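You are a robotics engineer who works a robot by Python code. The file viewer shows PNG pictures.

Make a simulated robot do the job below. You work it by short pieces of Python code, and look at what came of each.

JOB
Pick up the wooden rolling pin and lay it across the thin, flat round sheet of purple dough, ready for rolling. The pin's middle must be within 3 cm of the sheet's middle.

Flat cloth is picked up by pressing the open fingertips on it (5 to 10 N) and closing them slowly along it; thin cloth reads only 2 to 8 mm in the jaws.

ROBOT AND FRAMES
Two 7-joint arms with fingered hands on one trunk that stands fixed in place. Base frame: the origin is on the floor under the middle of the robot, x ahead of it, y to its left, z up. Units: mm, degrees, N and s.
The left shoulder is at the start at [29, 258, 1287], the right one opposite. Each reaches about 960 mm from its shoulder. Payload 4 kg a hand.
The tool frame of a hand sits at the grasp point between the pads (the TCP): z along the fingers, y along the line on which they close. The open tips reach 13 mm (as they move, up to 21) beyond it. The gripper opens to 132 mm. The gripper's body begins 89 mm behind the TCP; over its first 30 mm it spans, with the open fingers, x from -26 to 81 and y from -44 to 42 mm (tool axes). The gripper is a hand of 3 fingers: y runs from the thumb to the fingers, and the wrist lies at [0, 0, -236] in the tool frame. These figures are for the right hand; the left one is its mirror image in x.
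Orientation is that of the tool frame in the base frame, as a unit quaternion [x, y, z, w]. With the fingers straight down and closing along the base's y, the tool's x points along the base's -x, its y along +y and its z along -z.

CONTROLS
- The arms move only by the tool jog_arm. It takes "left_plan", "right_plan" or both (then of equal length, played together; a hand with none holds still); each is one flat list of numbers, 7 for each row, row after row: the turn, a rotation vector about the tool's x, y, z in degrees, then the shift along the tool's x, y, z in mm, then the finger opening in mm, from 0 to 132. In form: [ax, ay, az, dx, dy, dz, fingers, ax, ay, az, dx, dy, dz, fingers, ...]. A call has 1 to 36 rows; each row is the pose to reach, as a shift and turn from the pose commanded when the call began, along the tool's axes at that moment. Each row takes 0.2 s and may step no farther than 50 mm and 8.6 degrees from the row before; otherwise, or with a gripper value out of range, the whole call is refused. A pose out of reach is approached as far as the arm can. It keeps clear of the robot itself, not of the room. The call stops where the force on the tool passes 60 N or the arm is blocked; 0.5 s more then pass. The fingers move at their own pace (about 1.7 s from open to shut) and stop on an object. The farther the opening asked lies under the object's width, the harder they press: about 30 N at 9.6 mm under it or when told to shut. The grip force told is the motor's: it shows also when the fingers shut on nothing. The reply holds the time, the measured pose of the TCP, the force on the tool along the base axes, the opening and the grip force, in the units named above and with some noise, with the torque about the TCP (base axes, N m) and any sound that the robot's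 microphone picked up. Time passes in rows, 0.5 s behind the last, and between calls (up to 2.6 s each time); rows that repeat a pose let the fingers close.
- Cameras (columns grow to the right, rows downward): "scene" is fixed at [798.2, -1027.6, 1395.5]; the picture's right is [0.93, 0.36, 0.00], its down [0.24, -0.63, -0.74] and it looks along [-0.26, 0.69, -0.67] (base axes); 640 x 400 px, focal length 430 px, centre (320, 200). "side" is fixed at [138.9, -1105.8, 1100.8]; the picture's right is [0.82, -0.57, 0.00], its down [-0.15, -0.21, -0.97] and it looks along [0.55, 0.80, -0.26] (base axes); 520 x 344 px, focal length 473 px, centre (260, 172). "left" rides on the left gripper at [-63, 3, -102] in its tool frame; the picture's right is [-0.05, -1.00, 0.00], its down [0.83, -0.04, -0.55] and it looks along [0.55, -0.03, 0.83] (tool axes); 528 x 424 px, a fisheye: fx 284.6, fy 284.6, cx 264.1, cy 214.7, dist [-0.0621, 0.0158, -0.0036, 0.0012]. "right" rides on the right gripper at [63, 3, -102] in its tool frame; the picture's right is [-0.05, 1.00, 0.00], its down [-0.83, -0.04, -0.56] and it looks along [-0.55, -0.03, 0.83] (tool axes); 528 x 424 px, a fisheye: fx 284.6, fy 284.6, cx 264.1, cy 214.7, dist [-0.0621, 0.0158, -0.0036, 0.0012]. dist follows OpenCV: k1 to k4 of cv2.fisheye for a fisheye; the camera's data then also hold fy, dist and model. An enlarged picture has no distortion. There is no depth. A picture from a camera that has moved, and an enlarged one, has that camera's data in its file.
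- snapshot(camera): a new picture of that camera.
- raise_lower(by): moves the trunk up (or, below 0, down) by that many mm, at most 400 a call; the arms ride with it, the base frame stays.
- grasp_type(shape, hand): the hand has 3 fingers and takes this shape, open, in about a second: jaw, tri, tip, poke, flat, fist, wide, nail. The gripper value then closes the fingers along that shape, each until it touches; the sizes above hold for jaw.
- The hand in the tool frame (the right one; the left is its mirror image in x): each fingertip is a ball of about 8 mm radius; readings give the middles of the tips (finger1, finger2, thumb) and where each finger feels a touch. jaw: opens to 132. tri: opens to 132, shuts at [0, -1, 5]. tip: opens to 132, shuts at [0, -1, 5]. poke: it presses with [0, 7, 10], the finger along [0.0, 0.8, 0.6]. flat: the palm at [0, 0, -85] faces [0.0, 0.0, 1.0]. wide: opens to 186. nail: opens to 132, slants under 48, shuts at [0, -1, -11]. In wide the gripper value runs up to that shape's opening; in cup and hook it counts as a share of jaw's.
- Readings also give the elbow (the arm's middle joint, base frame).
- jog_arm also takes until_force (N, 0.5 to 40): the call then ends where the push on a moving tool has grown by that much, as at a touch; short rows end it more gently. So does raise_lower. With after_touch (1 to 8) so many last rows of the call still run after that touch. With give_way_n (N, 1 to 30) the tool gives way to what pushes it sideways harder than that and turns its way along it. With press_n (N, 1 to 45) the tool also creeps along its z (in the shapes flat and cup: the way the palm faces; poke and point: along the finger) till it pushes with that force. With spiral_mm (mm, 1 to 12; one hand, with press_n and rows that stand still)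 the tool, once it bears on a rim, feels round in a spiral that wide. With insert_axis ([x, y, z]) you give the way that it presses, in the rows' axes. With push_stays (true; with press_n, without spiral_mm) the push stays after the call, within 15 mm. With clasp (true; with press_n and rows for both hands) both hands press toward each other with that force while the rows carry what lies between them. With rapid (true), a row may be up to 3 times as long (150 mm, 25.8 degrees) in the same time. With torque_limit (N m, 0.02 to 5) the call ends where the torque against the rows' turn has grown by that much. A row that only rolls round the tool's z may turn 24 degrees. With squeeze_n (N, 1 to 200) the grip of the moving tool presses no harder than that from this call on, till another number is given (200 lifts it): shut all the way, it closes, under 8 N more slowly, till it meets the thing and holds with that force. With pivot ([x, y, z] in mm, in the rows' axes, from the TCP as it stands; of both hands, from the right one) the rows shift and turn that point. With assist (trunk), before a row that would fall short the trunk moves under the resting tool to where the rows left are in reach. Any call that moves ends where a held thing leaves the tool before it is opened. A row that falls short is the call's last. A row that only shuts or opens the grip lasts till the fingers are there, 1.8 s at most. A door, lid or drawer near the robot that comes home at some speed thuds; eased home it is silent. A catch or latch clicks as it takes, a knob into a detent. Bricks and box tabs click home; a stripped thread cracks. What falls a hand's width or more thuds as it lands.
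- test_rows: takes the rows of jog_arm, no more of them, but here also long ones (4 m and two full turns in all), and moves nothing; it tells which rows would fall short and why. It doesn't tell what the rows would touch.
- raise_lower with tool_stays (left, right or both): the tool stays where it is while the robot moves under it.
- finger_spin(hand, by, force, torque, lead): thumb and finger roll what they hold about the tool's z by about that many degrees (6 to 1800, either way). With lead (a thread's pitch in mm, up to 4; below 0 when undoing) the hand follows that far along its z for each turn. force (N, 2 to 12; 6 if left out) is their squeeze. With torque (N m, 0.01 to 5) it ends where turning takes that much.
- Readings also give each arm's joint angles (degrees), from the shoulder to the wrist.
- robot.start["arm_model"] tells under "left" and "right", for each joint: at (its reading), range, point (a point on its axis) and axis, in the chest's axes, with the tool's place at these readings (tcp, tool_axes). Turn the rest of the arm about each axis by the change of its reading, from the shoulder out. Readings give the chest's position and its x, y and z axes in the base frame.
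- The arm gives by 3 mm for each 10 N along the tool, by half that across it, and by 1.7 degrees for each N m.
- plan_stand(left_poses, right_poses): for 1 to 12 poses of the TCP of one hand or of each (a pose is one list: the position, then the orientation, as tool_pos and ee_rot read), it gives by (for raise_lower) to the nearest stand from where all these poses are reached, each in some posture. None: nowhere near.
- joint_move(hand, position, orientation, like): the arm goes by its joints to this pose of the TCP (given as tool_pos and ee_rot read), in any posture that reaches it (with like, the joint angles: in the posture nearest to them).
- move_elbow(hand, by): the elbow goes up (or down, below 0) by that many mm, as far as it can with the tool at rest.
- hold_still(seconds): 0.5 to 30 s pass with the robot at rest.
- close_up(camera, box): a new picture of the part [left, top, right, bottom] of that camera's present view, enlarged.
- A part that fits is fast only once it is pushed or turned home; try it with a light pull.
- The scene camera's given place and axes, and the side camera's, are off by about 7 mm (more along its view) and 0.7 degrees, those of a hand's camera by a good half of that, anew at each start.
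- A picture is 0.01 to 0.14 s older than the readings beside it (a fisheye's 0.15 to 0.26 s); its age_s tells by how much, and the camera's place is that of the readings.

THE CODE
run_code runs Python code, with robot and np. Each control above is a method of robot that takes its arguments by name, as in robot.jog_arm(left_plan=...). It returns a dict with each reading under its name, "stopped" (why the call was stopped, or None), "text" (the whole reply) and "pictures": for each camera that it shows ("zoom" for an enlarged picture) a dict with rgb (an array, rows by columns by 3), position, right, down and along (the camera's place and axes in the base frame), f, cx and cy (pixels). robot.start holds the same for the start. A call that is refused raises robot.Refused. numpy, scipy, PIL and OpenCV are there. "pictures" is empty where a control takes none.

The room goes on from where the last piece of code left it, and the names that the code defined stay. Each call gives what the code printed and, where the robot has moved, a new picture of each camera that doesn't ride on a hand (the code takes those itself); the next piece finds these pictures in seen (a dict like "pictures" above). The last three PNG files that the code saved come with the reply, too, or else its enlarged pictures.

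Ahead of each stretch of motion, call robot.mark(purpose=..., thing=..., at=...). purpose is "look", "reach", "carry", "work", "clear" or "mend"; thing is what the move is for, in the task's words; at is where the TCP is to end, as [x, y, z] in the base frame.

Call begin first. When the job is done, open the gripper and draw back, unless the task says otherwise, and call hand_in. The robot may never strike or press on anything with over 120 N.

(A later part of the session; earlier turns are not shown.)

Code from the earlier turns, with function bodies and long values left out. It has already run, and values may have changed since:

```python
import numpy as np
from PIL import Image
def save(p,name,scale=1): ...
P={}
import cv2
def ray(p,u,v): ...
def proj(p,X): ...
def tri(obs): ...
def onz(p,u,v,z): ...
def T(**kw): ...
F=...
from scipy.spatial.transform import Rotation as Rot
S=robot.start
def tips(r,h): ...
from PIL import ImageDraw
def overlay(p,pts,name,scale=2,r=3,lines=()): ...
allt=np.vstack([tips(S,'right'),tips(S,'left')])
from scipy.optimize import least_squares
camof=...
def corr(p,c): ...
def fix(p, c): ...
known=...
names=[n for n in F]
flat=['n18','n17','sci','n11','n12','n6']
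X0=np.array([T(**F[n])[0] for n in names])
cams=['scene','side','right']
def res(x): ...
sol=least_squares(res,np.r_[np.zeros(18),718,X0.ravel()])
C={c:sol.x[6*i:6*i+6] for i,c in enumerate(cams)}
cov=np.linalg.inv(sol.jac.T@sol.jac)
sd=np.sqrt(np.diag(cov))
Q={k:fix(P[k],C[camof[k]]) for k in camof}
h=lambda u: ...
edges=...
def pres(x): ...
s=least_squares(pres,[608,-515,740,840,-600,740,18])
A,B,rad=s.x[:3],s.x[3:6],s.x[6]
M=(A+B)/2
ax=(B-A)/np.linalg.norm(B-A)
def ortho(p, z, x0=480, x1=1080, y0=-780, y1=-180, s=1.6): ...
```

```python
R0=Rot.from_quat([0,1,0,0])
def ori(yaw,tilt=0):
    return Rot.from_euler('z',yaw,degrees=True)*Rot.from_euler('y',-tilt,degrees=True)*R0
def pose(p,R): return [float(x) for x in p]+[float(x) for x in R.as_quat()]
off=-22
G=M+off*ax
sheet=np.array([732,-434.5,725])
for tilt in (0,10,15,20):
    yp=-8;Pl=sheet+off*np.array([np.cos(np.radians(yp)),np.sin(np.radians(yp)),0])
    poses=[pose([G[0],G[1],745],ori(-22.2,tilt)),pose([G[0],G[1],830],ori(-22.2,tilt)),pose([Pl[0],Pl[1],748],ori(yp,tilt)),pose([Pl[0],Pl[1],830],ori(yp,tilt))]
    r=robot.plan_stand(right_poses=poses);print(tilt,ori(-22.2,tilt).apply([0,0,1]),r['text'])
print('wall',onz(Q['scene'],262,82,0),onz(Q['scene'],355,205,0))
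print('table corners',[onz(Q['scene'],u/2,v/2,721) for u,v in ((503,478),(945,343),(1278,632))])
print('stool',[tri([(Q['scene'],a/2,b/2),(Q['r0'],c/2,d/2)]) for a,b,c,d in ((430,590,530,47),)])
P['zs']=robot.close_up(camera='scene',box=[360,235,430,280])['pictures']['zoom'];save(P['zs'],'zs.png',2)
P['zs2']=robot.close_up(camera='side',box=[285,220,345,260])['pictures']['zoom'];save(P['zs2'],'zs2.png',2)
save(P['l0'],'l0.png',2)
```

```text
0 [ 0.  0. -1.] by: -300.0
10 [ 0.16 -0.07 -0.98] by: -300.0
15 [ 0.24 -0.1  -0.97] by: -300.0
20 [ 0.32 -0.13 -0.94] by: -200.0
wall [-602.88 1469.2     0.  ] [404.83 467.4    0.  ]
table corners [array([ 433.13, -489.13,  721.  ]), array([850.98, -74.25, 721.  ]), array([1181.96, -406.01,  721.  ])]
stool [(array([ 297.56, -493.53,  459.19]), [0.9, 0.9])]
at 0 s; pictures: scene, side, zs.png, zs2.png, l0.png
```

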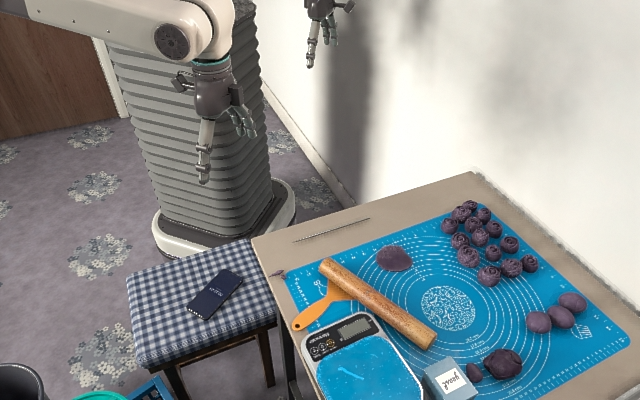

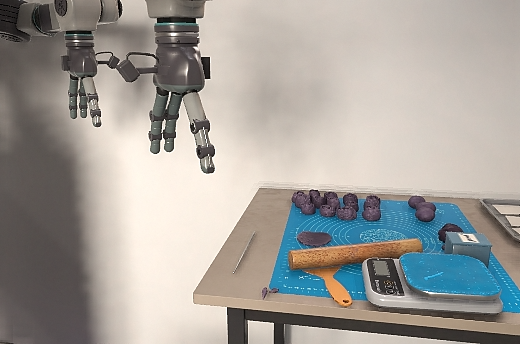

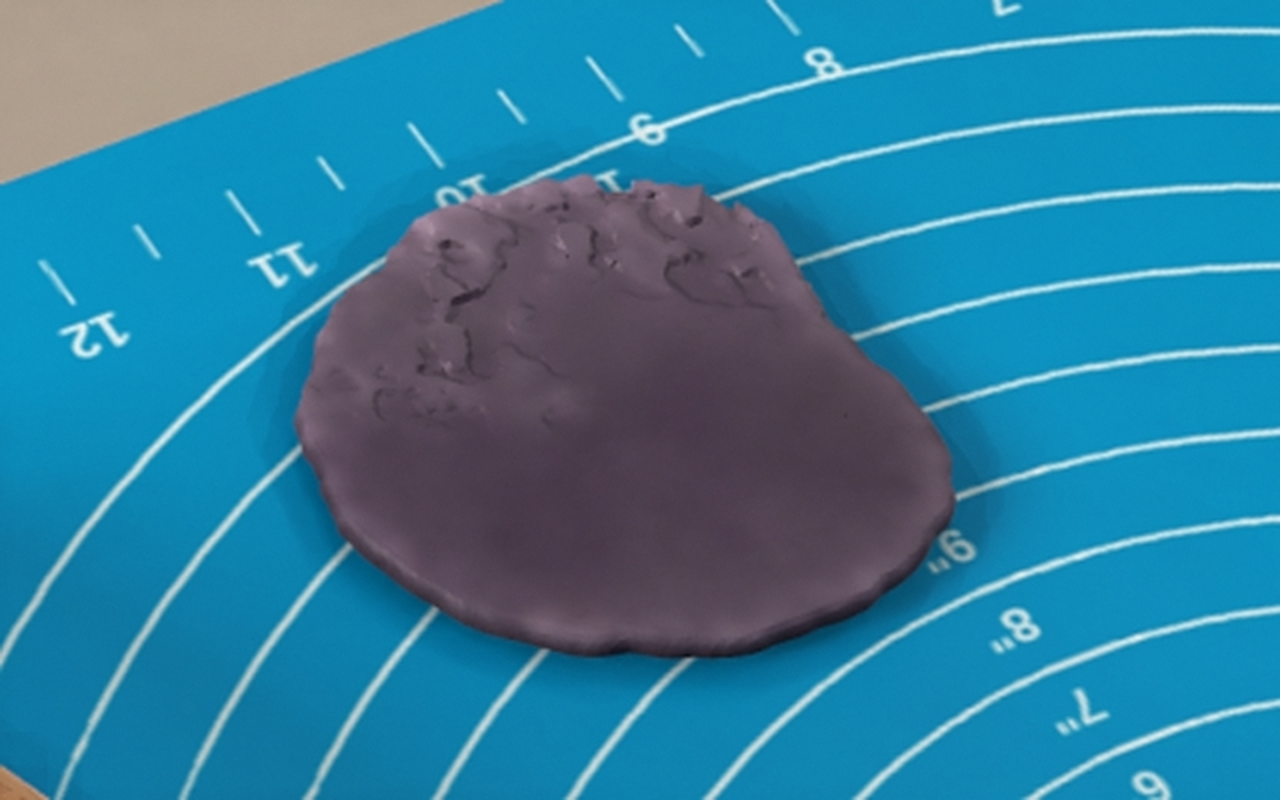

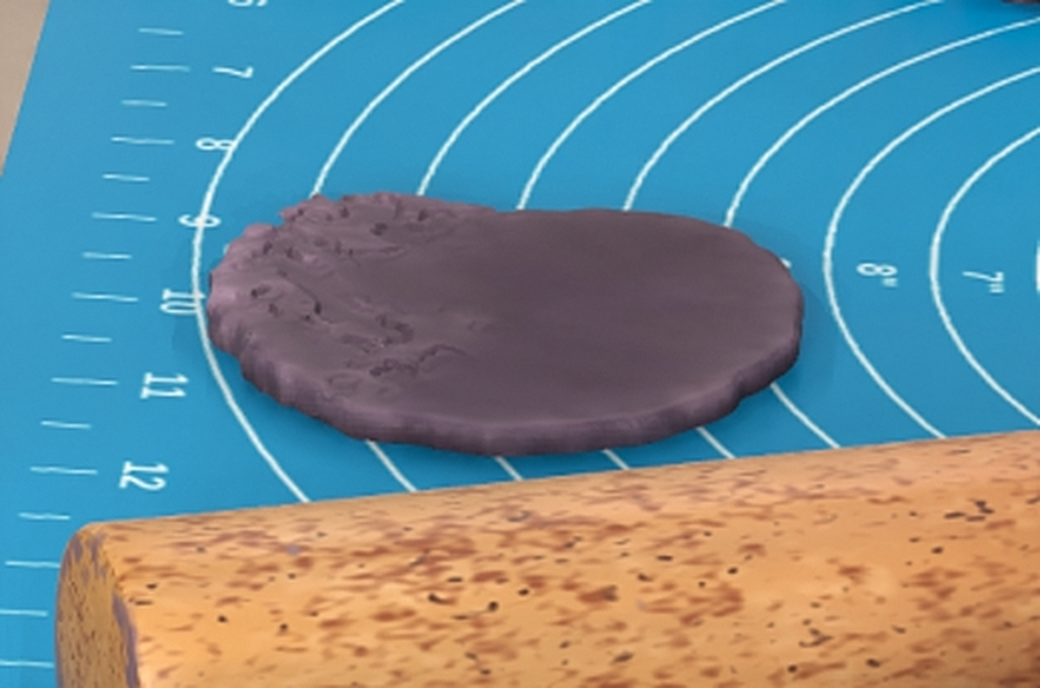

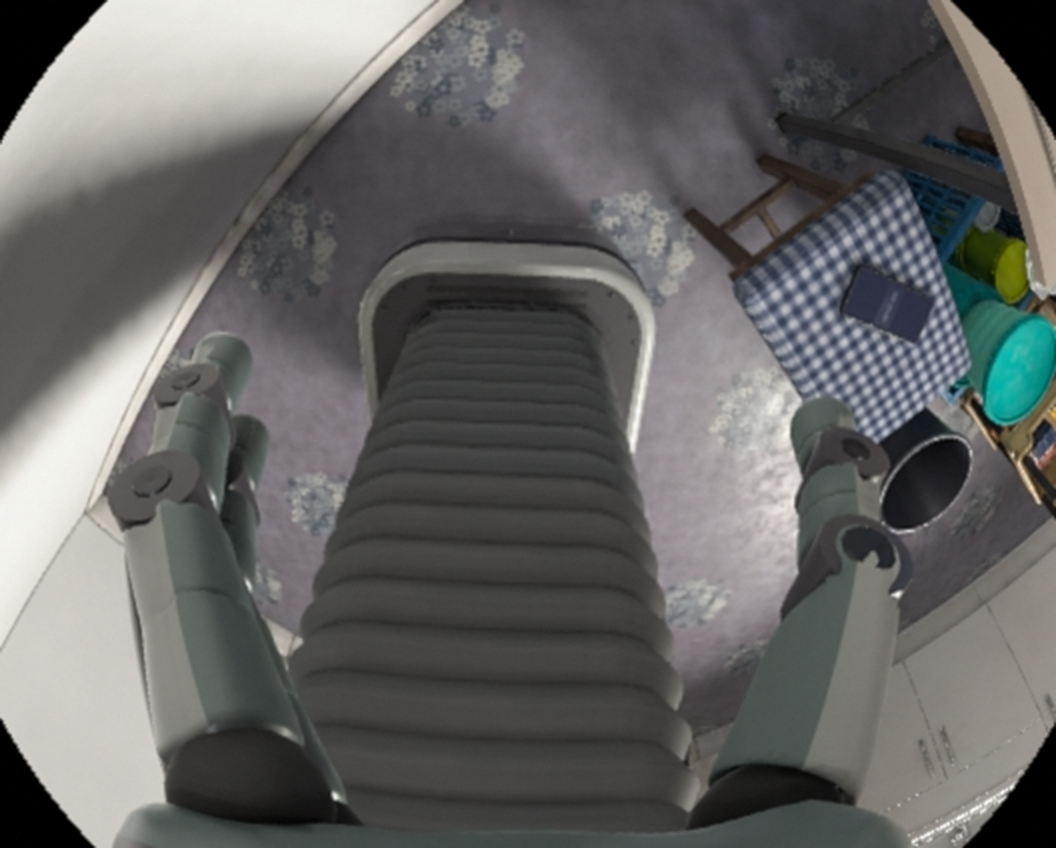

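```python
print('skirting, left cam',[ (lambda X:(X,round(X[0]+X[1])))(onz(P['l0'],u/2,v/2,0)) for u,v in ((465,5),(330,135),(240,240),(160,375))])
print('skirting, right cam',[ (lambda X:(X,round(X[0]+X[1])))(onz(Q['r0'],u/2,v/2,0)) for u,v in ((1015,75),(870,215),(735,340))])
print('skirting, scene',[ (lambda X:(X,round(X[0]+X[1])))(onz(Q['scene'],u/2,v/2,0)) for u,v in ((523,185),(600,300),(690,412))])
import time
for z in (450,745,950):
    t=time.time();out=[]
    for x in range(600,1000,25):
        r=robot.plan_stand(right_poses=[pose([x,-258,z],ori(0))]);out.append((x,r.get('by')))
        if r.get('by') is None: break
    print(z,out,round(time.time()-t,1))
print(r)
```

```text
skirting, left cam [(array([665.54, 103.75,   0.  ]), 769), (array([416.34, 351.24,   0.  ]), 768), (array([213.51, 567.3 ,   0.  ]), 781), (array([-111.81,  875.53,    0.  ]), 764)]
skirting, right cam [(array([ 90.36, 691.81,   0.  ]), 782), (array([546.17, 225.9 ,   0.  ]), 772), (array([853.21, -76.85,   0.  ]), 776)]
skirting, scene [(array([-535.27, 1327.89,    0.  ]), 793), (array([-24.01, 796.35,   0.  ]), 772), (array([361.98, 443.2 ,   0.  ]), 805)]
450 [(600, -300.0), (625, -300.0), (650, -300.0), (675, -300.0), (700, -300.0), (725, -300.0), (750, -300.0), (775, -300.0), (800, -300.0), (825, None)] 0.6
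745 [(600, -100.0), (625, -200.0), (650, -200.0), (675, -200.0), (700, -300.0), (725, -300.0), (750, -300.0), (775, -300.0), (800, -300.0), (825, -300.0), (850, -300.0), (875, None)] 0.7
950 [(600, 0.0), (625, -100.0), (650, -200.0), (675, -200.0), (700, -300.0), (725, -300.0), (750, -300.0), (775, -300.0), (800, -300.0), (825, None)] 0.5
{'stopped': None, 'text': 'by: None', 'by': None, 'pictures': {}}
at 0 s; pictures: scene, side
```

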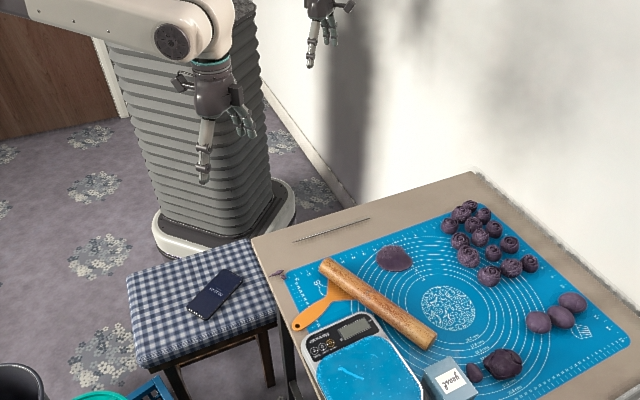

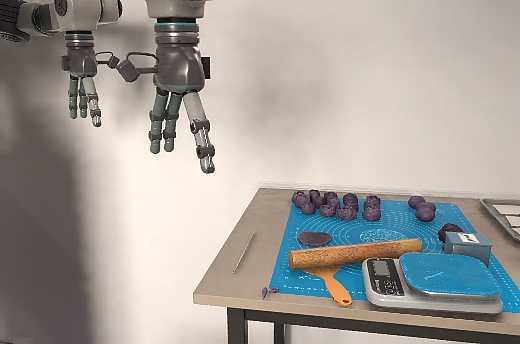

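```python
def by_of(p,R=ori(0)):
    b=robot.plan_stand(right_poses=[pose(p,R)]).get('by');return -999 if b is None else b
def edge(stand,y,z):
    lo,hi=350,1000
    if by_of([lo,y,z])<stand: return None
    for _ in range(8):
        m=(lo+hi)/2
        if by_of([m,y,z])>=stand: lo=m
        else: hi=m
    return lo
E={}
for st in (0,-100,-200,-300):
    pts=[]
    for y,z in ((-258,500),(-258,600),(-258,700),(-258,800),(-450,600),(-450,750),(-560,750),(-100,700)):
        x=edge(st,y,z)
        if x: pts.append((x,y,z+236))
    E[st]=np.array(pts);print(st,E[st].tolist())
    f=least_squares(lambda c:np.linalg.norm(E[st]-[c[0],-256,c[1]],axis=1)-c[2],[30,1287+st,700]);print('  fit',f.x,f.fun)
```

```text
0 [[403.3203125, -258.0, 836.0], [497.265625, -258.0, 936.0], [558.203125, -258.0, 1036.0], [352.5390625, -450.0, 836.0], [494.7265625, -450.0, 986.0], [431.25, -560.0, 986.0], [365.234375, -100.0, 936.0]]
  fit [  22.33 1353.52  623.07] [ 19.57   9.3   -0.19  20.75   6.11   5.18 -60.72]
-100 [[443.9453125, -258.0, 736.0], [535.3515625, -258.0, 836.0], [593.75, -258.0, 936.0], [629.296875, -258.0, 1036.0], [494.7265625, -450.0, 836.0], [581.0546875, -450.0, 986.0], [525.1953125, -560.0, 986.0], [570.8984375, -100.0, 936.0]]
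  fit [  49.56 1187.76  599.71] [-0.02  0.06 -0.11 -0.44 -0.09  0.98 -0.25 -0.12]
-200 [[596.2890625, -258.0, 736.0], [649.609375, -258.0, 836.0], [680.078125, -258.0, 936.0], [695.3125, -258.0, 1036.0], [614.0625, -450.0, 836.0], [657.2265625, -450.0, 986.0], [606.4453125, -560.0, 986.0], [659.765625, -100.0, 936.0]]
  fit [  94.26 1067.    601.13] [ 0.2   0.35 -0.84  0.72 -0.14 -0.19 -0.04 -0.05]
-300 [[827.34375, -258.0, 736.0], [850.1953125, -258.0, 836.0], [855.2734375, -258.0, 936.0], [847.65625, -258.0, 1036.0], [822.265625, -450.0, 836.0], [827.34375, -450.0, 986.0], [784.1796875, -560.0, 986.0], [837.5, -100.0, 936.0]]
  fit [151.2  931.55 704.55] [-0.69  0.95 -0.46 -0.3   0.5   0.98 -0.25 -0.73]
at 0 s; pictures: scene, side
```

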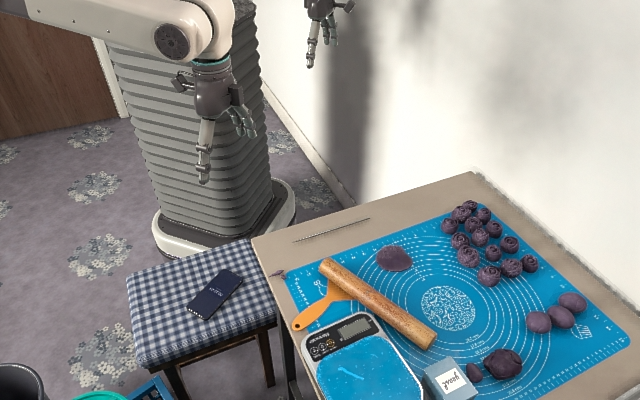

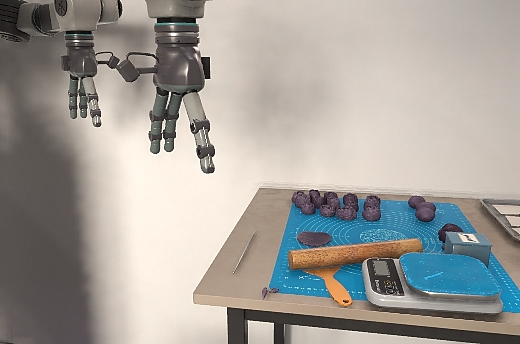

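```python
def show(r,keys=('time_s','stopped','right_tool_pos','right_ee_rot','right_ft_force','right_ft_torque','right_finger_gap','right_gripper_force','right_fingertips','right_joint angles','right_elbow','left_tool_pos','left_elbow','left_ft_force','chest position','chest axes','trunk travel left (down, up)')):
    for k in keys: print(k,':',r.get(k))
    for k in r:
        if k not in S and k not in keys: print(k,':',r[k])
    e=r.get('left_elbow')
    if e is not None: print('left elbow to wall',round((785-e[0]-e[1])/2**.5))
robot.mark(purpose='reach',thing='wooden rolling pin',at=[float(G[0]),float(G[1]),748.])
r=robot.move_elbow(hand='left',by=-140);print(r['text'])
e=r['left_elbow']
if (785-e[0]-e[1])/2**.5>130:
    r=robot.raise_lower(by=-100);show(r)
```

```text
time_s: 1.4
left_tool_pos: [413.2, -21.4, 950.2]
left_ee_rot: [0.0, 1.0, 0.0, -0.002]
left_ft_force: [-0.3, 0.3, -1.0]
left_ft_torque: [-0.03, -0.01, 0.0]
left_finger_gap: 131.8
left_gripper_force: 0.1
left_shape: jaw
left_fingertips: [[-12.3, 74.1, 4.5], [12.5, 74.1, 5.2], [-0.3, -75.4, 4.4]]
left_joint angles: [45.7, 11.3, -50.4, 98.9, -137.3, 115.2, -30.7]
left_elbow: [272.6, 302.3, 1048.1]
right_tool_pos: [418.6, -503.7, 954.9]
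right_ee_rot: [-0.001, 1.0, 0.0, 0.0]
right_ft_force: [-0.2, -0.5, 0.7]
right_ft_torque: [0.0, 0.01, -0.01]
right_finger_gap: 131.9
right_gripper_force: 0.0
right_shape: jaw
right_fingertips: [[11.5, 73.8, 5.1], [-12.6, 73.8, 4.7], [-0.4, -75.0, 4.0]]
right_joint angles: [20.6, 88.4, -29.2, 98.9, -93.4, 78.5, 99.8]
right_elbow: [59.0, -594.3, 1272.1]
trunk travel left (down, up): [-314.0, 147.0]
chest position: [-7.5, -2.1, 1286.3]
chest axes: [[0.9982, 0.0002, -0.0602], [0.0, 1.0, 0.0022], [0.0602, -0.0022, 0.9982]]
time_s : 3.2
stopped : None
right_tool_pos : [419.3, -503.5, 857.3]
right_ee_rot : [-0.001, 1.0, -0.002, 0.002]
right_ft_force : [0.0, 0.7, -0.4]
right_ft_torque : [0.0, 0.02, 0.01]
right_finger_gap : 131.9
right_gripper_force : 0.1
right_fingertips : [[11.5, 73.8, 5.1], [-12.6, 73.8, 4.7], [-0.4, -75.0, 4.0]]
right_joint angles : [17.3, 101.8, -29.3, 105.2, -83.9, 66.9, 100.1]
right_elbow : [79.2, -592.4, 1236.5]
left_tool_pos : [413.6, -20.7, 852.7]
left_elbow : [353.9, 345.2, 1022.0]
left_ft_force : [0.0, 0.7, 0.4]
chest position : [25.9, -0.6, 1185.2]
chest axes : [[0.9873, 0.0003, -0.1589], [-0.0001, 1.0, 0.0017], [0.1589, -0.0016, 0.9873]]
trunk travel left (down, up) : [-214.0, 247.0]
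left elbow to wall 61
at 3 s; pictures: scene, side
```

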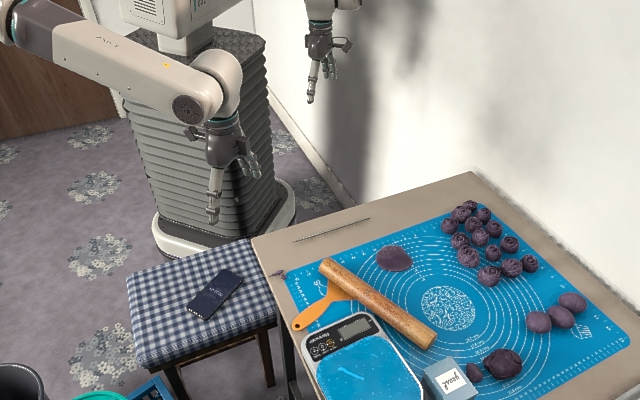

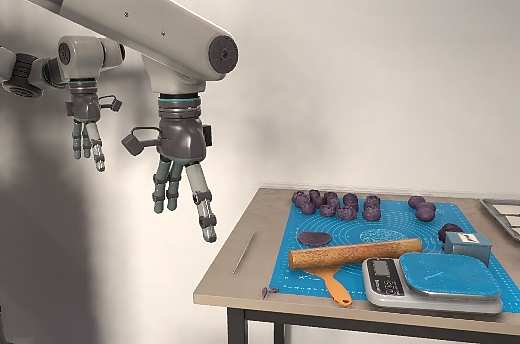

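```python
print(r['text'])
last=r
z=robot.close_up(camera='side',box=[0,20,130,106])['pictures']['zoom'];zq=fix(z,C['side'])
overlay(zq,[r['left_elbow']],'el.png')
AM=S['arm_model']
def fk(hand,q,rd):
    m=AM[hand];Rr=np.eye(3);t=np.zeros(3);pts=[]
    for a0,qq,p,a in zip(m['at'],q,m['point'],m['axis']):
        p=np.array(p);a=np.array(a)/np.linalg.norm(a)
        pts.append(Rr@p+t)
        Rj=Rot.from_rotvec(a*np.radians(qq-a0)).as_matrix()
        t=Rr@(p-Rj@p)+t;Rr=Rr@Rj
    Cx=np.array(rd['chest axes']).T;c=np.array(rd['chest position'])
    return Cx@(Rr@np.array(m['tcp'])+t)+c, Rot.from_matrix(Cx@Rr@np.array(m['tool_axes']).T), np.array([Cx@p+c for p in pts])
for hd in ('left','right'):
    p,R,pts=fk(hd,r[hd+'_joint angles'],r);print(hd,p,R.as_quat(),pts[1],pts[3],pts[5])
def ik_path(hand,rd,poses):
    q=np.array(rd[hand+'_joint angles'],float);out=[]
    for pt,Rt in poses:
        for it in range(6):
            def err(q):
                p,R,_=fk(hand,q,rd);return np.r_[(pt-p)/300,(Rt*R.inv()).as_rotvec()]
            e=err(q);J=np.array([(e-err(q+np.eye(7)[i]*.05))/.05 for i in range(7)]).T
            q=q+np.linalg.pinv(J)@e
        out.append((q.copy(),fk(hand,q,rd)[2][3]))
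    return out
Lp=np.array(r['left_tool_pos']);LR=Rot.from_quat(r['left_ee_rot'])
for d in ([-50,-50,-100],[-80,-80,0],[-60,-60,-60],[0,0,-150],[-80,0,-100],[-80,-40,-120],[0,-80,-80]):
    o=ik_path('left',r,[(Lp+np.array(d)*s,LR) for s in np.linspace(.1,1,10)])
    print(d,o[-1][0],o[-1][1],[round((785-e[0]-e[1])/2**.5) for _,e in o[::3]])
```

```text
time_s: 3.2
left_tool_pos: [413.6, -20.7, 852.7]
left_ee_rot: [-0.001, 1.0, -0.001, 0.003]
left_ft_force: [0.0, 0.7, 0.4]
left_ft_torque: [-0.01, -0.05, -0.01]
left_finger_gap: 131.8
left_gripper_force: 0.0
left_shape: jaw
left_fingertips: [[-12.3, 74.1, 4.5], [12.5, 74.1, 5.2], [-0.3, -75.4, 4.4]]
left_joint angles: [69.1, 19.9, -71.6, 102.9, -116.7, 102.1, -14.6]
left_elbow: [353.9, 345.2, 1022.0]
right_tool_pos: [419.3, -503.5, 857.3]
right_ee_rot: [-0.001, 1.0, -0.002, 0.002]
right_ft_force: [0.0, 0.7, -0.4]
right_ft_torque: [0.0, 0.02, 0.01]
right_finger_gap: 131.9
right_gripper_force: 0.1
right_shape: jaw
right_fingertips: [[11.5, 73.8, 5.1], [-12.6, 73.8, 4.7], [-0.4, -75.0, 4.0]]
right_joint angles: [17.3, 101.8, -29.3, 105.2, -83.9, 66.9, 100.1]
right_elbow: [79.2, -592.4, 1236.5]
trunk travel left (down, up): [-214.0, 247.0]
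chest position: [25.9, -0.6, 1185.2]
chest axes: [[0.9873, 0.0003, -0.1589], [-0.0001, 1.0, 0.0017], [0.1589, -0.0016, 0.9873]]
left [410.78 -17.37 854.03] [ 0.  1. -0.  0.] [  61.84  260.11 1180.06] [ 352.51  347.66 1024.56] [ 408.61  -16.64 1090.37]
right [ 415.79 -499.99  859.84] [-0.  1. -0.  0.] [  61.95 -256.19 1180.18] [  81.37 -591.86 1238.07] [ 414.55 -498.61 1096.18]
[-50, -50, -100] [  61.62   12.53  -80.12   96.84 -126.42   94.26  -10.3 ] [334.   303.52 979.11] [65, 77, 90, 104]
[-80, -80, 0] [  67.4     5.91  -75.86  101.76 -120.03  104.88   -2.11] [ 356.38  264.72 1008.12] [66, 80, 97, 116]
[-60, -60, -60] [  63.9    10.63  -78.5    99.49 -123.96   98.57   -7.29] [343.31 292.44 990.14] [66, 78, 91, 106]
[0, 0, -150] [  59.84   19.1   -79.61   91.59 -127.07   87.11  -19.96] [322.2  341.97 975.5 ] [63, 69, 76, 85]
[-80, 0, -100] [  59.74   21.26  -80.68  107.8  -126.8    94.68   -8.03] [318.92 354.29 976.67] [63, 67, 73, 79]
[-80, -40, -120] [  59.06   14.46  -82.41  100.66 -128.83   93.19   -7.55] [322.7  314.72 967.22] [65, 77, 90, 104]
[0, -80, -80] [  65.33    6.68  -77.51   86.23 -124.28   94.43  -15.53] [349.41 269.1  996.86] [67, 82, 99, 118]
at 3 s; pictures: el.png
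```

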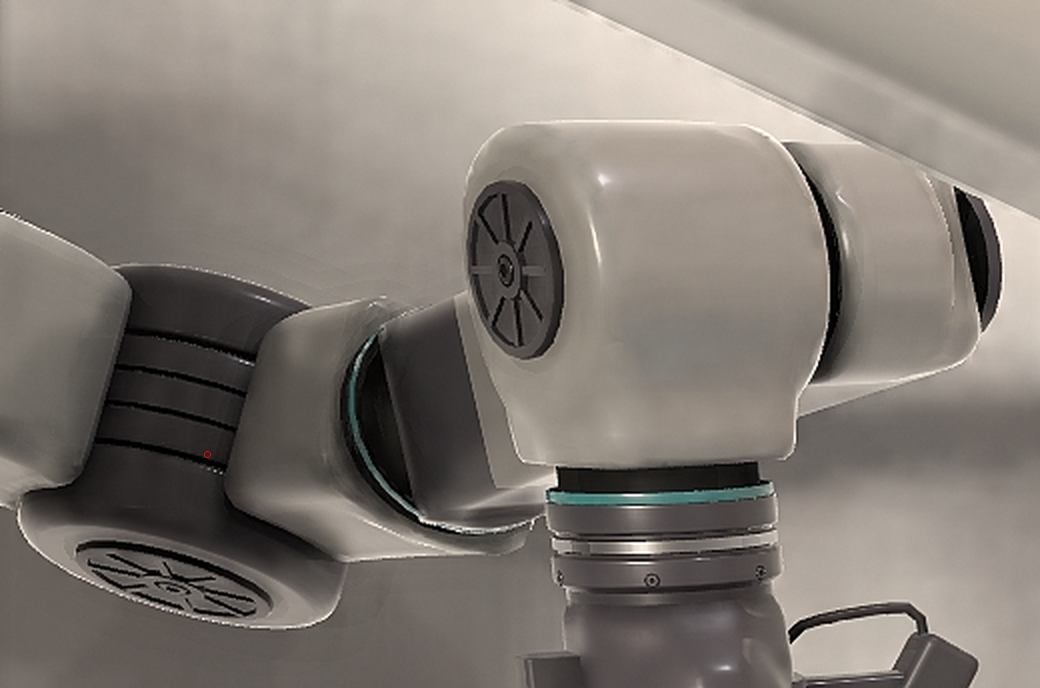

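```python
from scipy.spatial.transform import Slerp
def cur(r,hd='right'): return np.array(r[hd+'_tool_pos'],float),Rot.from_quat(r[hd+'_ee_rot'])
def rows(start,poses):
    p0,R0_=start;out=[]
    for p,R,g in poses:
        out+=[float(x) for x in np.degrees((R0_.inv()*R).as_rotvec())]+[float(x) for x in R0_.inv().apply(p-p0)]+[float(g)]
    return out
sm=lambda s:(1-np.cos(np.pi*np.clip(s,0,1)))/2
def slerp(Ra,Rb,s): return Ra*Rot.from_rotvec((Ra.inv()*Rb).as_rotvec()*s)
yaw0=np.degrees(np.arctan2(ax[1],ax[0]));nrm=np.array([-ax[1],ax[0],0])
def approach(tilt,off=-24,n=12):
    Rg=ori(yaw0,tilt);zt=Rg.apply([0,0,1])
    Gt=M+off*ax+np.array([0,0,-2])-11*zt
    pre=Gt-60*zt
    p0,Ra=cur(last);ctrl=np.array([(p0[0]+2*pre[0])/3,(p0[1]+2*pre[1])/3,p0[2]])
    ps=[]
    for i in range(1,n+1):
        s=sm(i/n);ps.append(((1-s)**2*p0+2*s*(1-s)*ctrl+s*s*pre,slerp(Ra,Rg,s),132+(54-132)*min(1,i/(n-3))))
    return ps,Gt,pre,Rg
for tilt in (6,9,12,15):
    ps,Gt,pre,Rg=approach(tilt)
    full=ps+[(pre+(Gt-pre)*s,Rg,54) for s in (.33,.66,1,1.1)]
    t=robot.test_rows(right_plan=rows(cur(last),full));o=ik_path('right',last,[(p,R) for p,R,g in full])
    print(tilt,Gt,t['text'],o[-2][0],o[-2][1])
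lp=[(Lp+np.array([-40,-90,-40])*sm(i/8),LR,132) for i in range(1,13)]
print(robot.test_rows(left_plan=rows(cur(last,'left'),lp))['text'])
```

```text
6 [ 700.82 -550.13  748.46] every row is in reach
right fingertips at the last pose, as now bent (base frame): [[717.0, -476.0, 735.0], [739.0, -485.0, 737.0], [671.0, -619.0, 737.0]] [  68.85   34.71  -26.85   21.88 -139.15   75.77   88.96] [ 324.7  -437.92 1060.33]
9 [ 700.29 -549.92  748.39] every row is in reach
right fingertips at the last pose, as now bent (base frame): [[717.0, -476.0, 734.0], [739.0, -485.0, 738.0], [671.0, -619.0, 736.0]] [  63.48   37.5   -26.42   31.16 -137.35   75.37   92.38] [ 304.8  -451.86 1041.74]
12 [ 699.77 -549.7   748.28] every row is in reach
right fingertips at the last pose, as now bent (base frame): [[717.0, -476.0, 733.0], [739.0, -485.0, 738.0], [671.0, -619.0, 737.0]] [  59.34   39.62  -25.91   37.88 -136.27   73.95   95.07] [ 288.4  -462.23 1029.55]
15 [ 699.25 -549.49  748.15] every row is in reach
right fingertips at the last pose, as now bent (base frame): [[717.0, -476.0, 733.0], [738.0, -485.0, 739.0], [671.0, -618.0, 736.0]] [  55.78   41.42  -25.41   43.37 -135.61   72.01   97.45] [ 273.75 -470.83 1020.51]
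every row is in reach
left fingertips at the last pose, as now bent (base frame): [[385.0, -36.0, 807.0], [361.0, -36.0, 807.0], [373.0, -185.0, 808.0]]
at 3 s; pictures: scene, side
```

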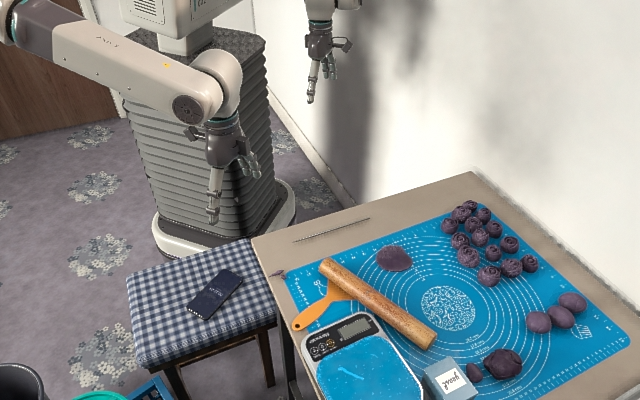

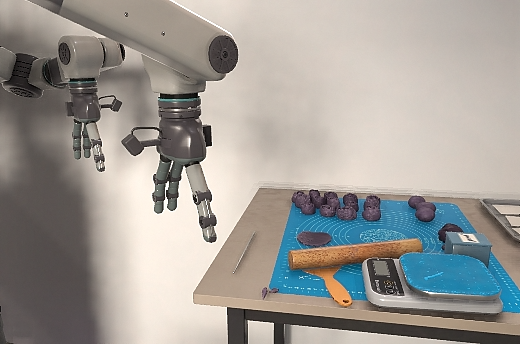

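```python
tilt=10
ps,Gt,pre,Rg=approach(tilt)
robot.mark(purpose='reach',thing='wooden rolling pin',at=[float(x) for x in Gt])
last=robot.jog_arm(right_plan=rows(cur(last),ps),left_plan=rows(cur(last,'left'),lp));show(last)
print('wanted',pre,Rg.as_quat(),'turn error',np.degrees((cur(last)[1]*Rg.inv()).as_rotvec()))
print(tips(last,'right'))
P['r1']=robot.snapshot(camera='right')['pictures']['right'];Q['r1']=fix(P['r1'],C['right'])
def pinlines(A,B,p):
    o=p['position'];a=(B-A)/np.linalg.norm(B-A);w=(A-o)-((A-o)@a)*a;dd=np.linalg.norm(w);w/=dd;n=np.cross(a,w)
    sn=rad/dd;L=[]
    for sg in (1,-1):
        e=rad*(sg*n*np.sqrt(1-sn*sn)-w*sn);L.append([A+e+(B-A)*s for s in np.linspace(0,1,20)])
    for E_ in (A,B): L.append([E_+rad*(np.cos(t)*n+np.sin(t)*w) for t in np.linspace(0,2*np.pi,30)])
    return L
XF=dict(zip(names,sol.x[19:].reshape(-1,3)))
overlay(Q['r1'],np.vstack([list(XF.values()),tips(last,'right')]),'r1.png',lines=pinlines(A,B,Q['r1']))
```

```text
time_s : 6.6
stopped : None
right_tool_pos : [689.9, -544.8, 803.1]
right_ee_rot : [0.19, 0.978, -0.015, 0.083]
right_ft_force : [0.5, 0.0, 0.8]
right_ft_torque : [-0.01, 0.02, -0.01]
right_finger_gap : 53.5
right_gripper_force : 0.1
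right_fingertips : [[11.7, 35.4, 4.7], [-11.1, 35.2, 5.8], [-0.2, -36.2, 3.7]]
right_joint angles : [60.2, 44.9, -28.9, 47.8, -131.5, 83.1, 99.3]
right_elbow : [275.4, -485.8, 1042.5]
left_tool_pos : [372.0, -110.4, 812.2]
left_elbow : [353.9, 263.3, 1004.6]
left_ft_force : [0.2, -1.2, 0.3]
chest position : [27.0, -2.7, 1186.2]
chest axes : [[0.987, 0.0004, -0.1606], [0.0, 1.0, 0.0022], [0.1606, -0.0021, 0.987]]
trunk travel left (down, up) : [-214.0, 247.0]
left joints allow a turn about the tool's z of : [170.0, -190.0]
right joints allow a turn about the tool's z of : [80.0, -270.0]
left elbow to wall 119
wanted [ 690.47 -545.91  807.44] [ 0.19  0.98 -0.02  0.09] turn error [0.24 0.25 0.2 ]
[[ 693.19 -507.94  796.58]
 [ 714.13 -516.61  799.33]
 [ 677.11 -578.67  799.41]]
at 7 s; pictures: scene, side, r1.png
```

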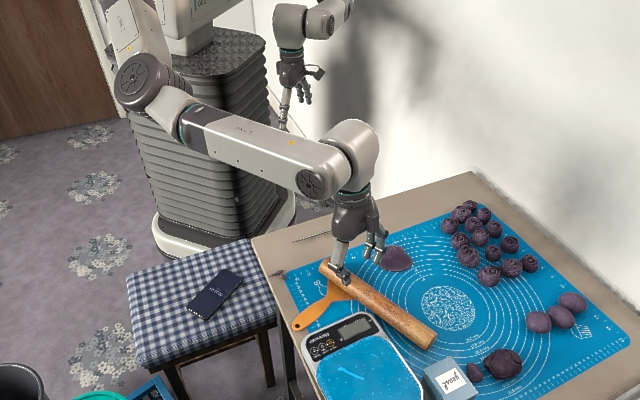

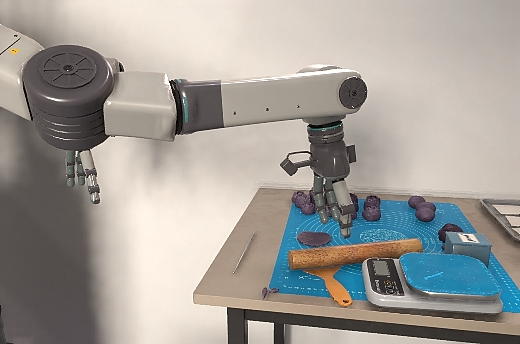

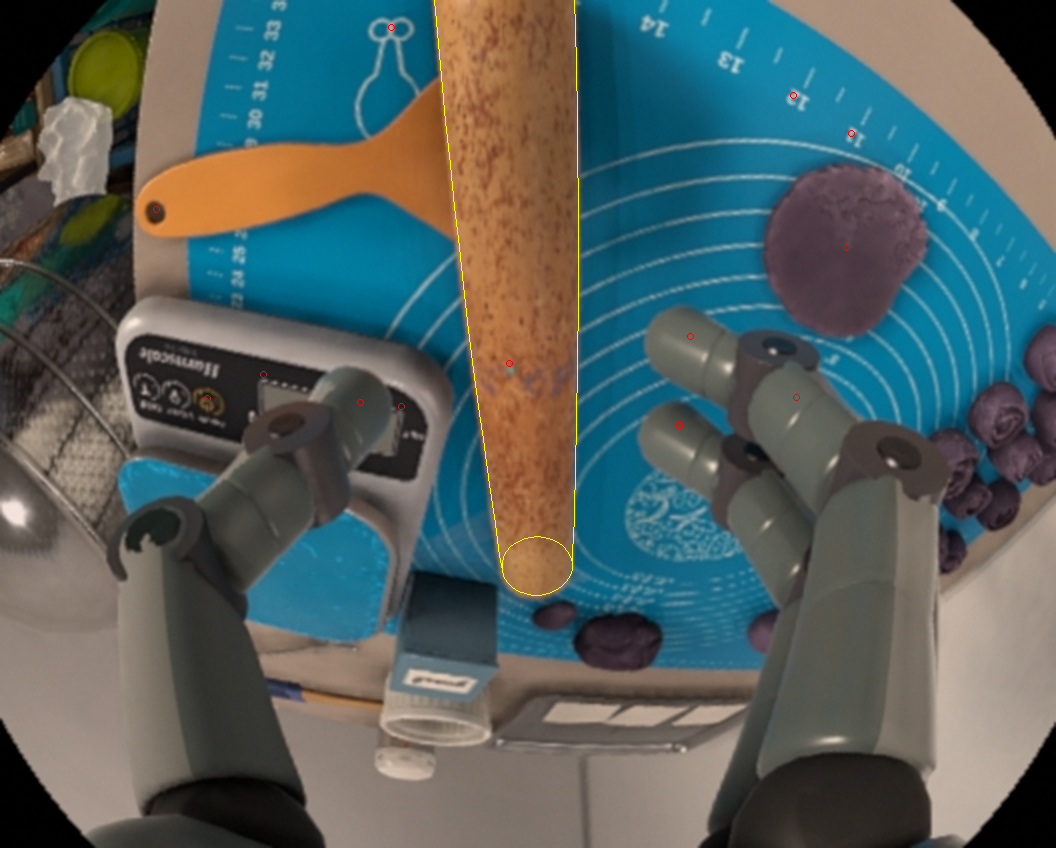

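```python
P['t1']=robot.close_up(camera='side',box=[295,165,400,245])['pictures']['zoom'];Q['t1']=fix(P['t1'],C['side'])
P['t2']=robot.close_up(camera='scene',box=[300,215,410,300])['pictures']['zoom'];Q['t2']=fix(P['t2'],C['scene'])
overlay(Q['t1'],tips(last,'right'),'t1.png');overlay(Q['t2'],tips(last,'right'),'t2.png')
ortho(Q['r1'],742,x0=620,x1=800,y0=-660,y1=-480,s=5).save('o4.png')
```

```text
at 7 s; pictures: t1.png, t2.png, o4.png
```

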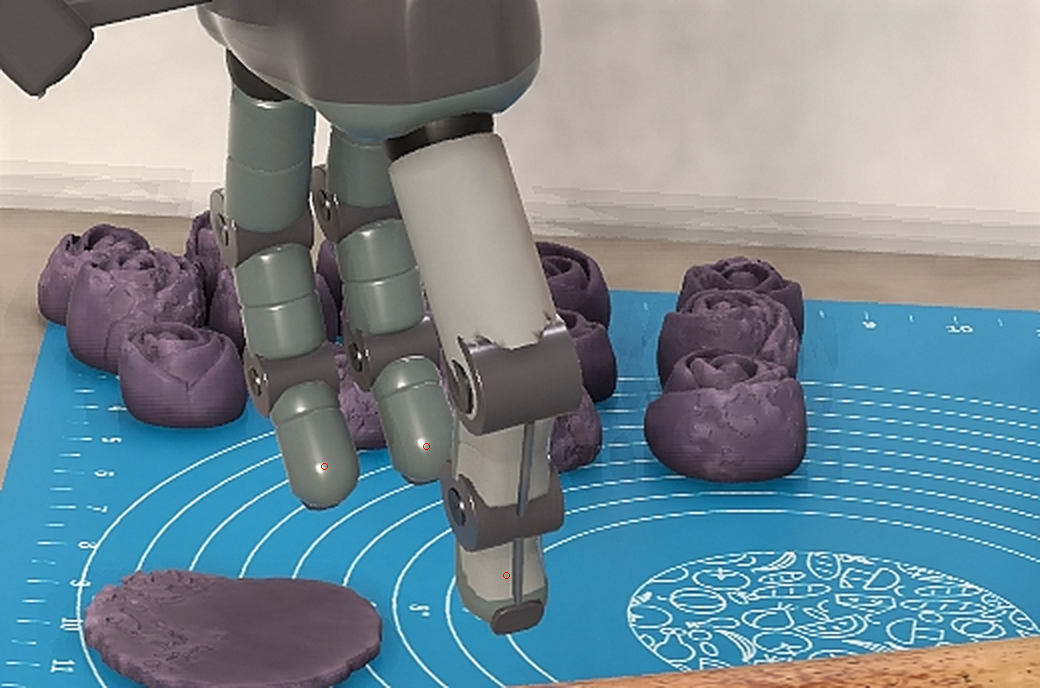

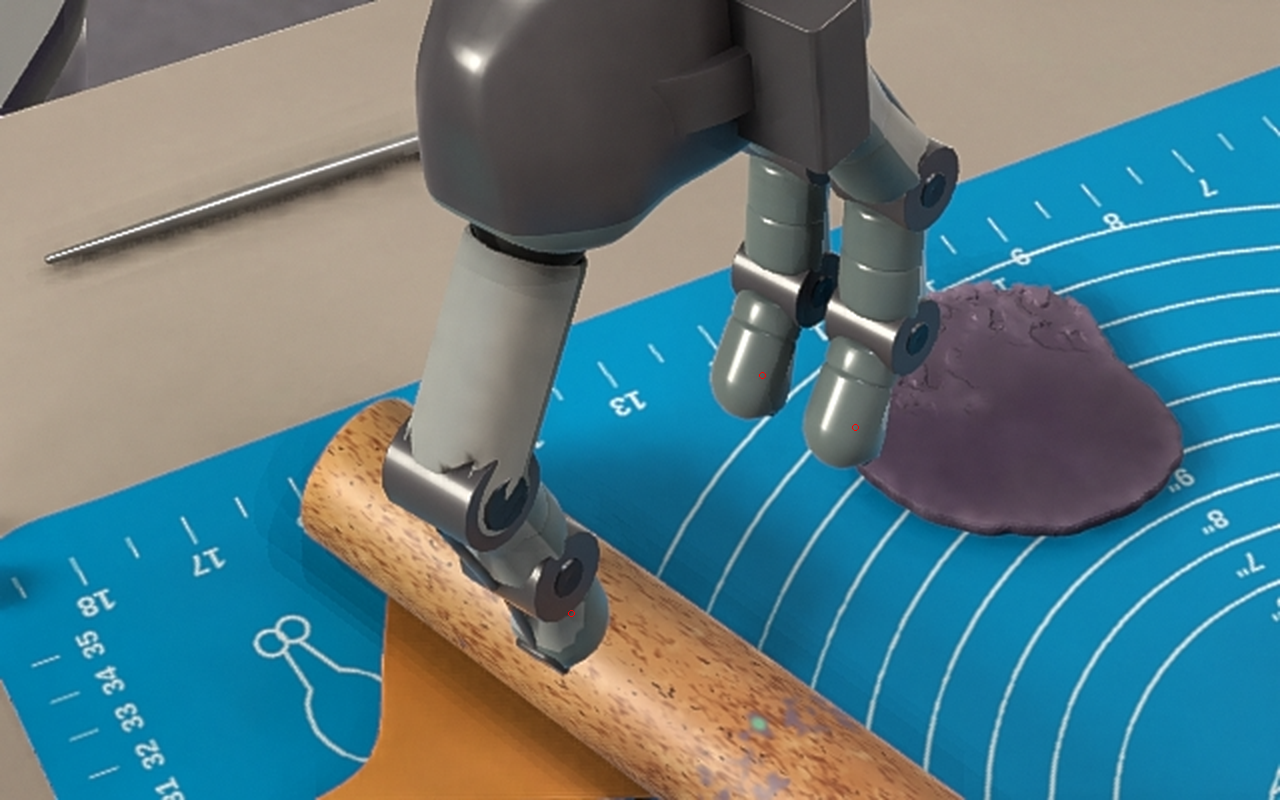

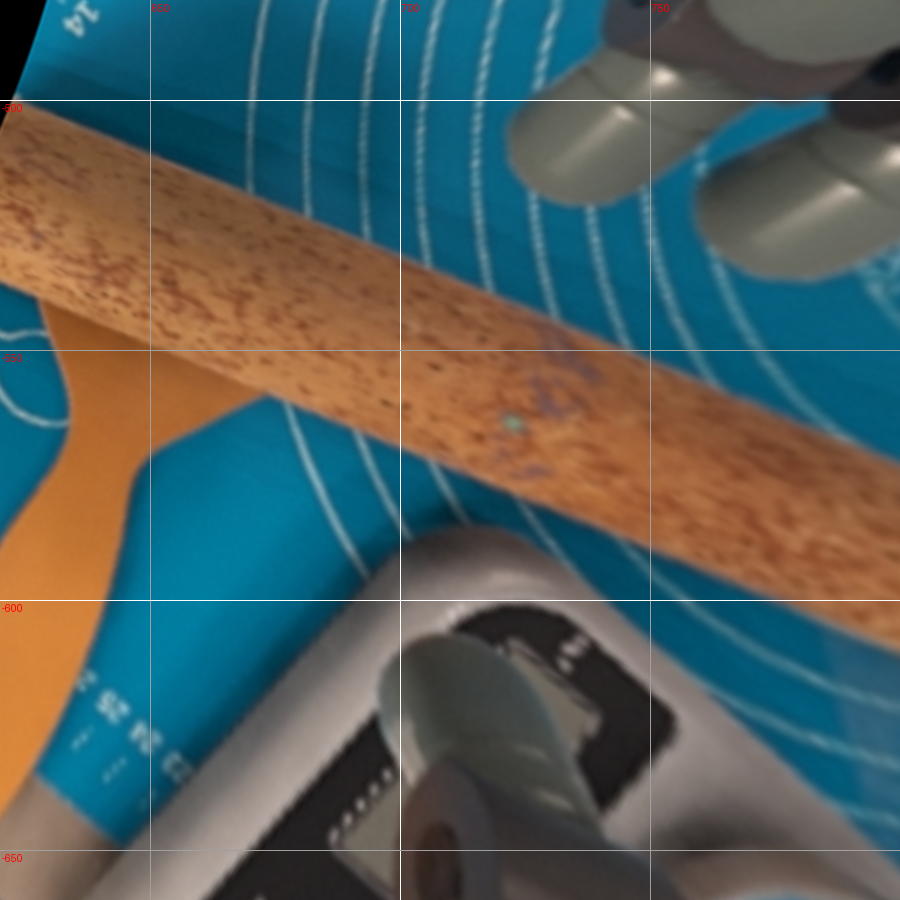

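```python
off=-29
zt=Rg.apply([0,0,1])
Gt=M+off*ax+np.array([0,0,-1.3])-4.2*zt
p0,Ra=cur(last)
robot.mark(purpose='reach',thing='wooden rolling pin',at=[float(x) for x in Gt])
ps=[(p0+(Gt-p0)*s,slerp(Ra,Rg,s),54) for s in (.12,.35,.6,.8,.93,1)]
last=robot.jog_arm(right_plan=rows((p0,Ra),ps));show(last)
print('wanted',Gt);tp=tips(last,'right');print(tp,(tp-M)@ax,(tp-M)@nrm)
P['r2']=robot.snapshot(camera='right')['pictures']['right'];Q['r2']=fix(P['r2'],C['right'])
overlay(Q['r2'],np.vstack([list(XF.values()),tp]),'r2.png',lines=pinlines(A,B,Q['r2']))
z=robot.close_up(camera='side',box=[295,205,415,295])['pictures']['zoom'];save(z,'t1.png',2)
```

```text
time_s : 8.9
stopped : None
right_tool_pos : [696.9, -548.1, 745.1]
right_ee_rot : [0.193, 0.978, -0.018, 0.084]
right_ft_force : [0.0, -0.2, 0.5]
right_ft_torque : [-0.01, 0.02, 0.0]
right_finger_gap : 53.5
right_gripper_force : 0.2
right_fingertips : [[11.7, 35.4, 4.7], [-11.1, 35.2, 5.8], [-0.2, -36.2, 3.7]]
right_joint angles : [60.3, 40.7, -29.9, 38.3, -133.1, 75.5, 96.4]
right_elbow : [291.2, -467.5, 1032.5]
left_tool_pos : [371.9, -110.5, 812.1]
left_elbow : [353.9, 263.3, 1004.6]
left_ft_force : [-0.2, -0.5, -0.3]
chest position : [26.9, -2.7, 1186.2]
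chest axes : [[0.987, 0.0004, -0.1606], [0.0, 1.0, 0.0022], [0.1606, -0.0021, 0.987]]
trunk travel left (down, up) : [-214.0, 247.0]
right joints allow a turn about the tool's z of : [80.0, -270.0]
left elbow to wall 119
wanted [ 696.58 -548.4   742.37]
[[ 700.43 -511.3   738.37]
 [ 721.31 -520.09  741.19]
 [ 683.9  -581.91  741.59]] [-40.17 -17.53 -28.83] [ 35.81  35.55 -35.81]
at 9 s; pictures: scene, side, r2.png, t1.png
```

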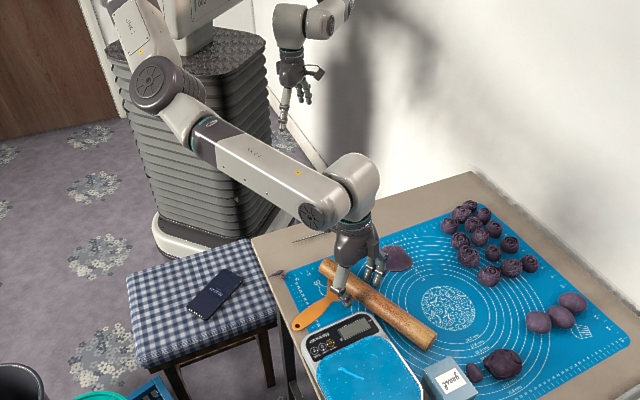

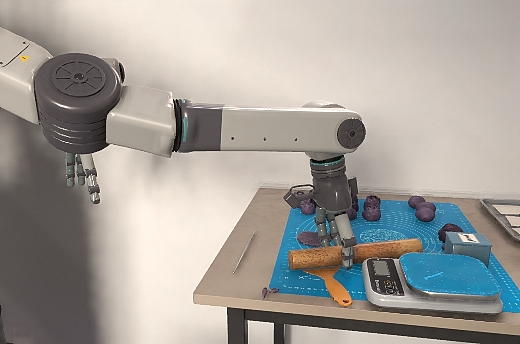

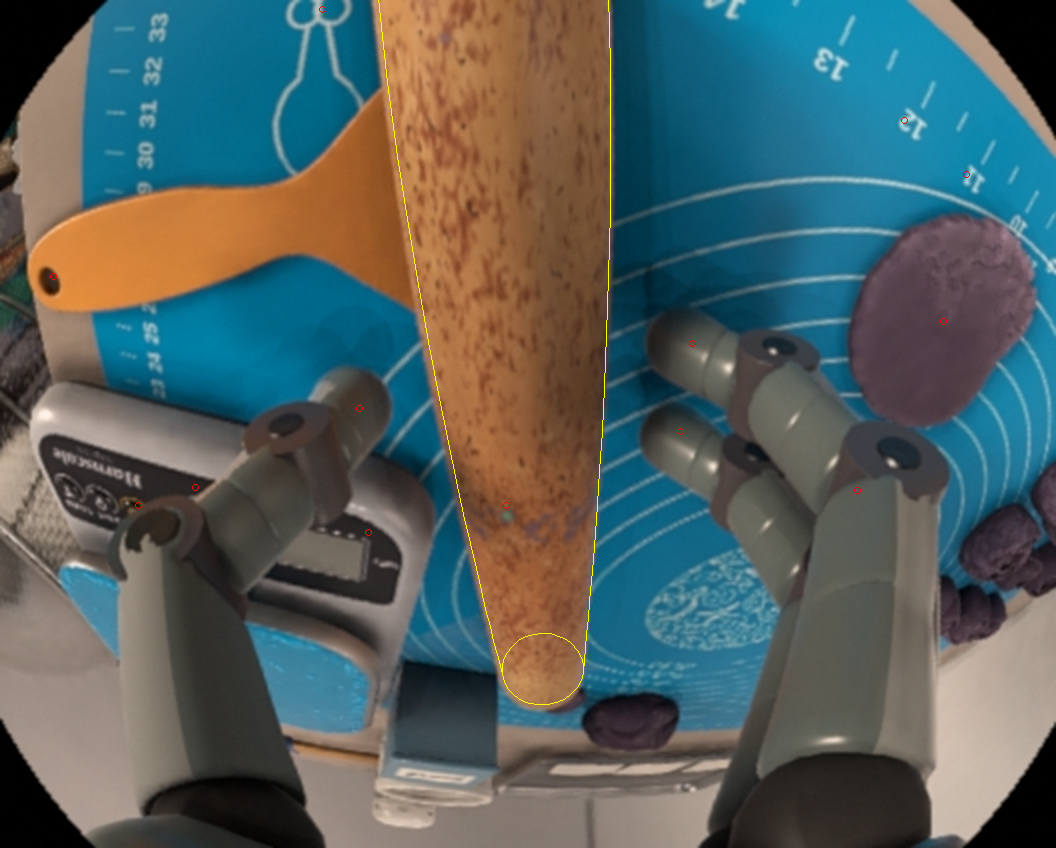

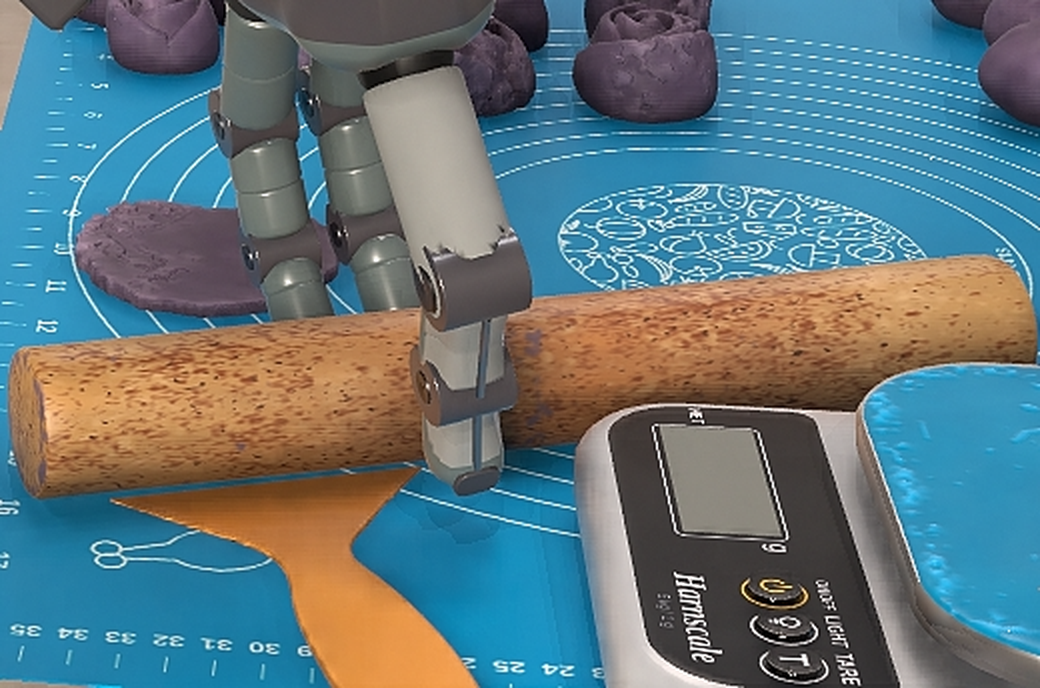

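```python
p0,Ra=cur(last);p1=p0+np.array([0,0,-4.2])
robot.mark(purpose='reach',thing='wooden rolling pin',at=[float(x) for x in p1])
last=robot.jog_arm(right_plan=rows((p0,Ra),[(p1,Ra,46),(p1,Ra,20),(p1,Ra,20)]),squeeze_n=25);show(last)
tp=tips(last,'right');print(tp,(tp-M)@ax,(tp-M)@nrm)
P['r3']=robot.snapshot(camera='right')['pictures']['right'];Q['r3']=fix(P['r3'],C['right'])
overlay(Q['r3'],np.vstack([list(XF.values()),tp]),'r3.png',lines=pinlines(A,B,Q['r3']))
z=robot.close_up(camera='side',box=[280,205,430,305])['pictures']['zoom'];zq=fix(z,C['side']);overlay(zq,tp,'t1.png',lines=pinlines(A,B,zq))
grasp=last
```

```text
time_s : 10.3
stopped : None
right_tool_pos : [695.4, -548.4, 739.5]
right_ee_rot : [0.193, 0.978, -0.017, 0.083]
right_ft_force : [0.1, 0.1, 0.0]
right_ft_torque : [0.02, 0.01, -0.01]
right_finger_gap : 30.7
right_gripper_force : 24.7
right_fingertips : [[11.6, 22.8, 4.4], [-12.1, 23.9, 5.7], [0.5, -21.6, 2.5]]
right_joint angles : [60.2, 40.4, -29.9, 37.7, -133.1, 75.0, 96.2]
right_elbow : [289.4, -465.1, 1034.0]
left_tool_pos : [372.0, -110.5, 812.1]
left_elbow : [353.9, 263.3, 1004.6]
left_ft_force : [-0.3, 0.1, 0.0]
chest position : [27.2, -2.7, 1186.2]
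chest axes : [[0.987, 0.0004, -0.1608], [0.0, 1.0, 0.0022], [0.1608, -0.0022, 0.987]]
trunk travel left (down, up) : [-214.0, 247.0]
left_mean force : [0.02, 0.1, 0.02]
right_mean force : [0.41, 0.11, -0.25]
right_touch : [[10.6, 16.7, 1.3], [-12.0, 17.9, 3.3], [1.1, -15.0, 0.2]]
right joints allow a turn about the tool's z of : [80.0, -270.0]
left elbow to wall 119
[[ 694.17 -523.25  733.18]
 [ 716.4  -531.19  735.89]
 [ 687.13 -568.36  736.98]] [-41.44 -17.86 -30.95] [ 22.38  23.42 -22.05]
at 10 s; pictures: scene, side, r3.png, t1.png
```

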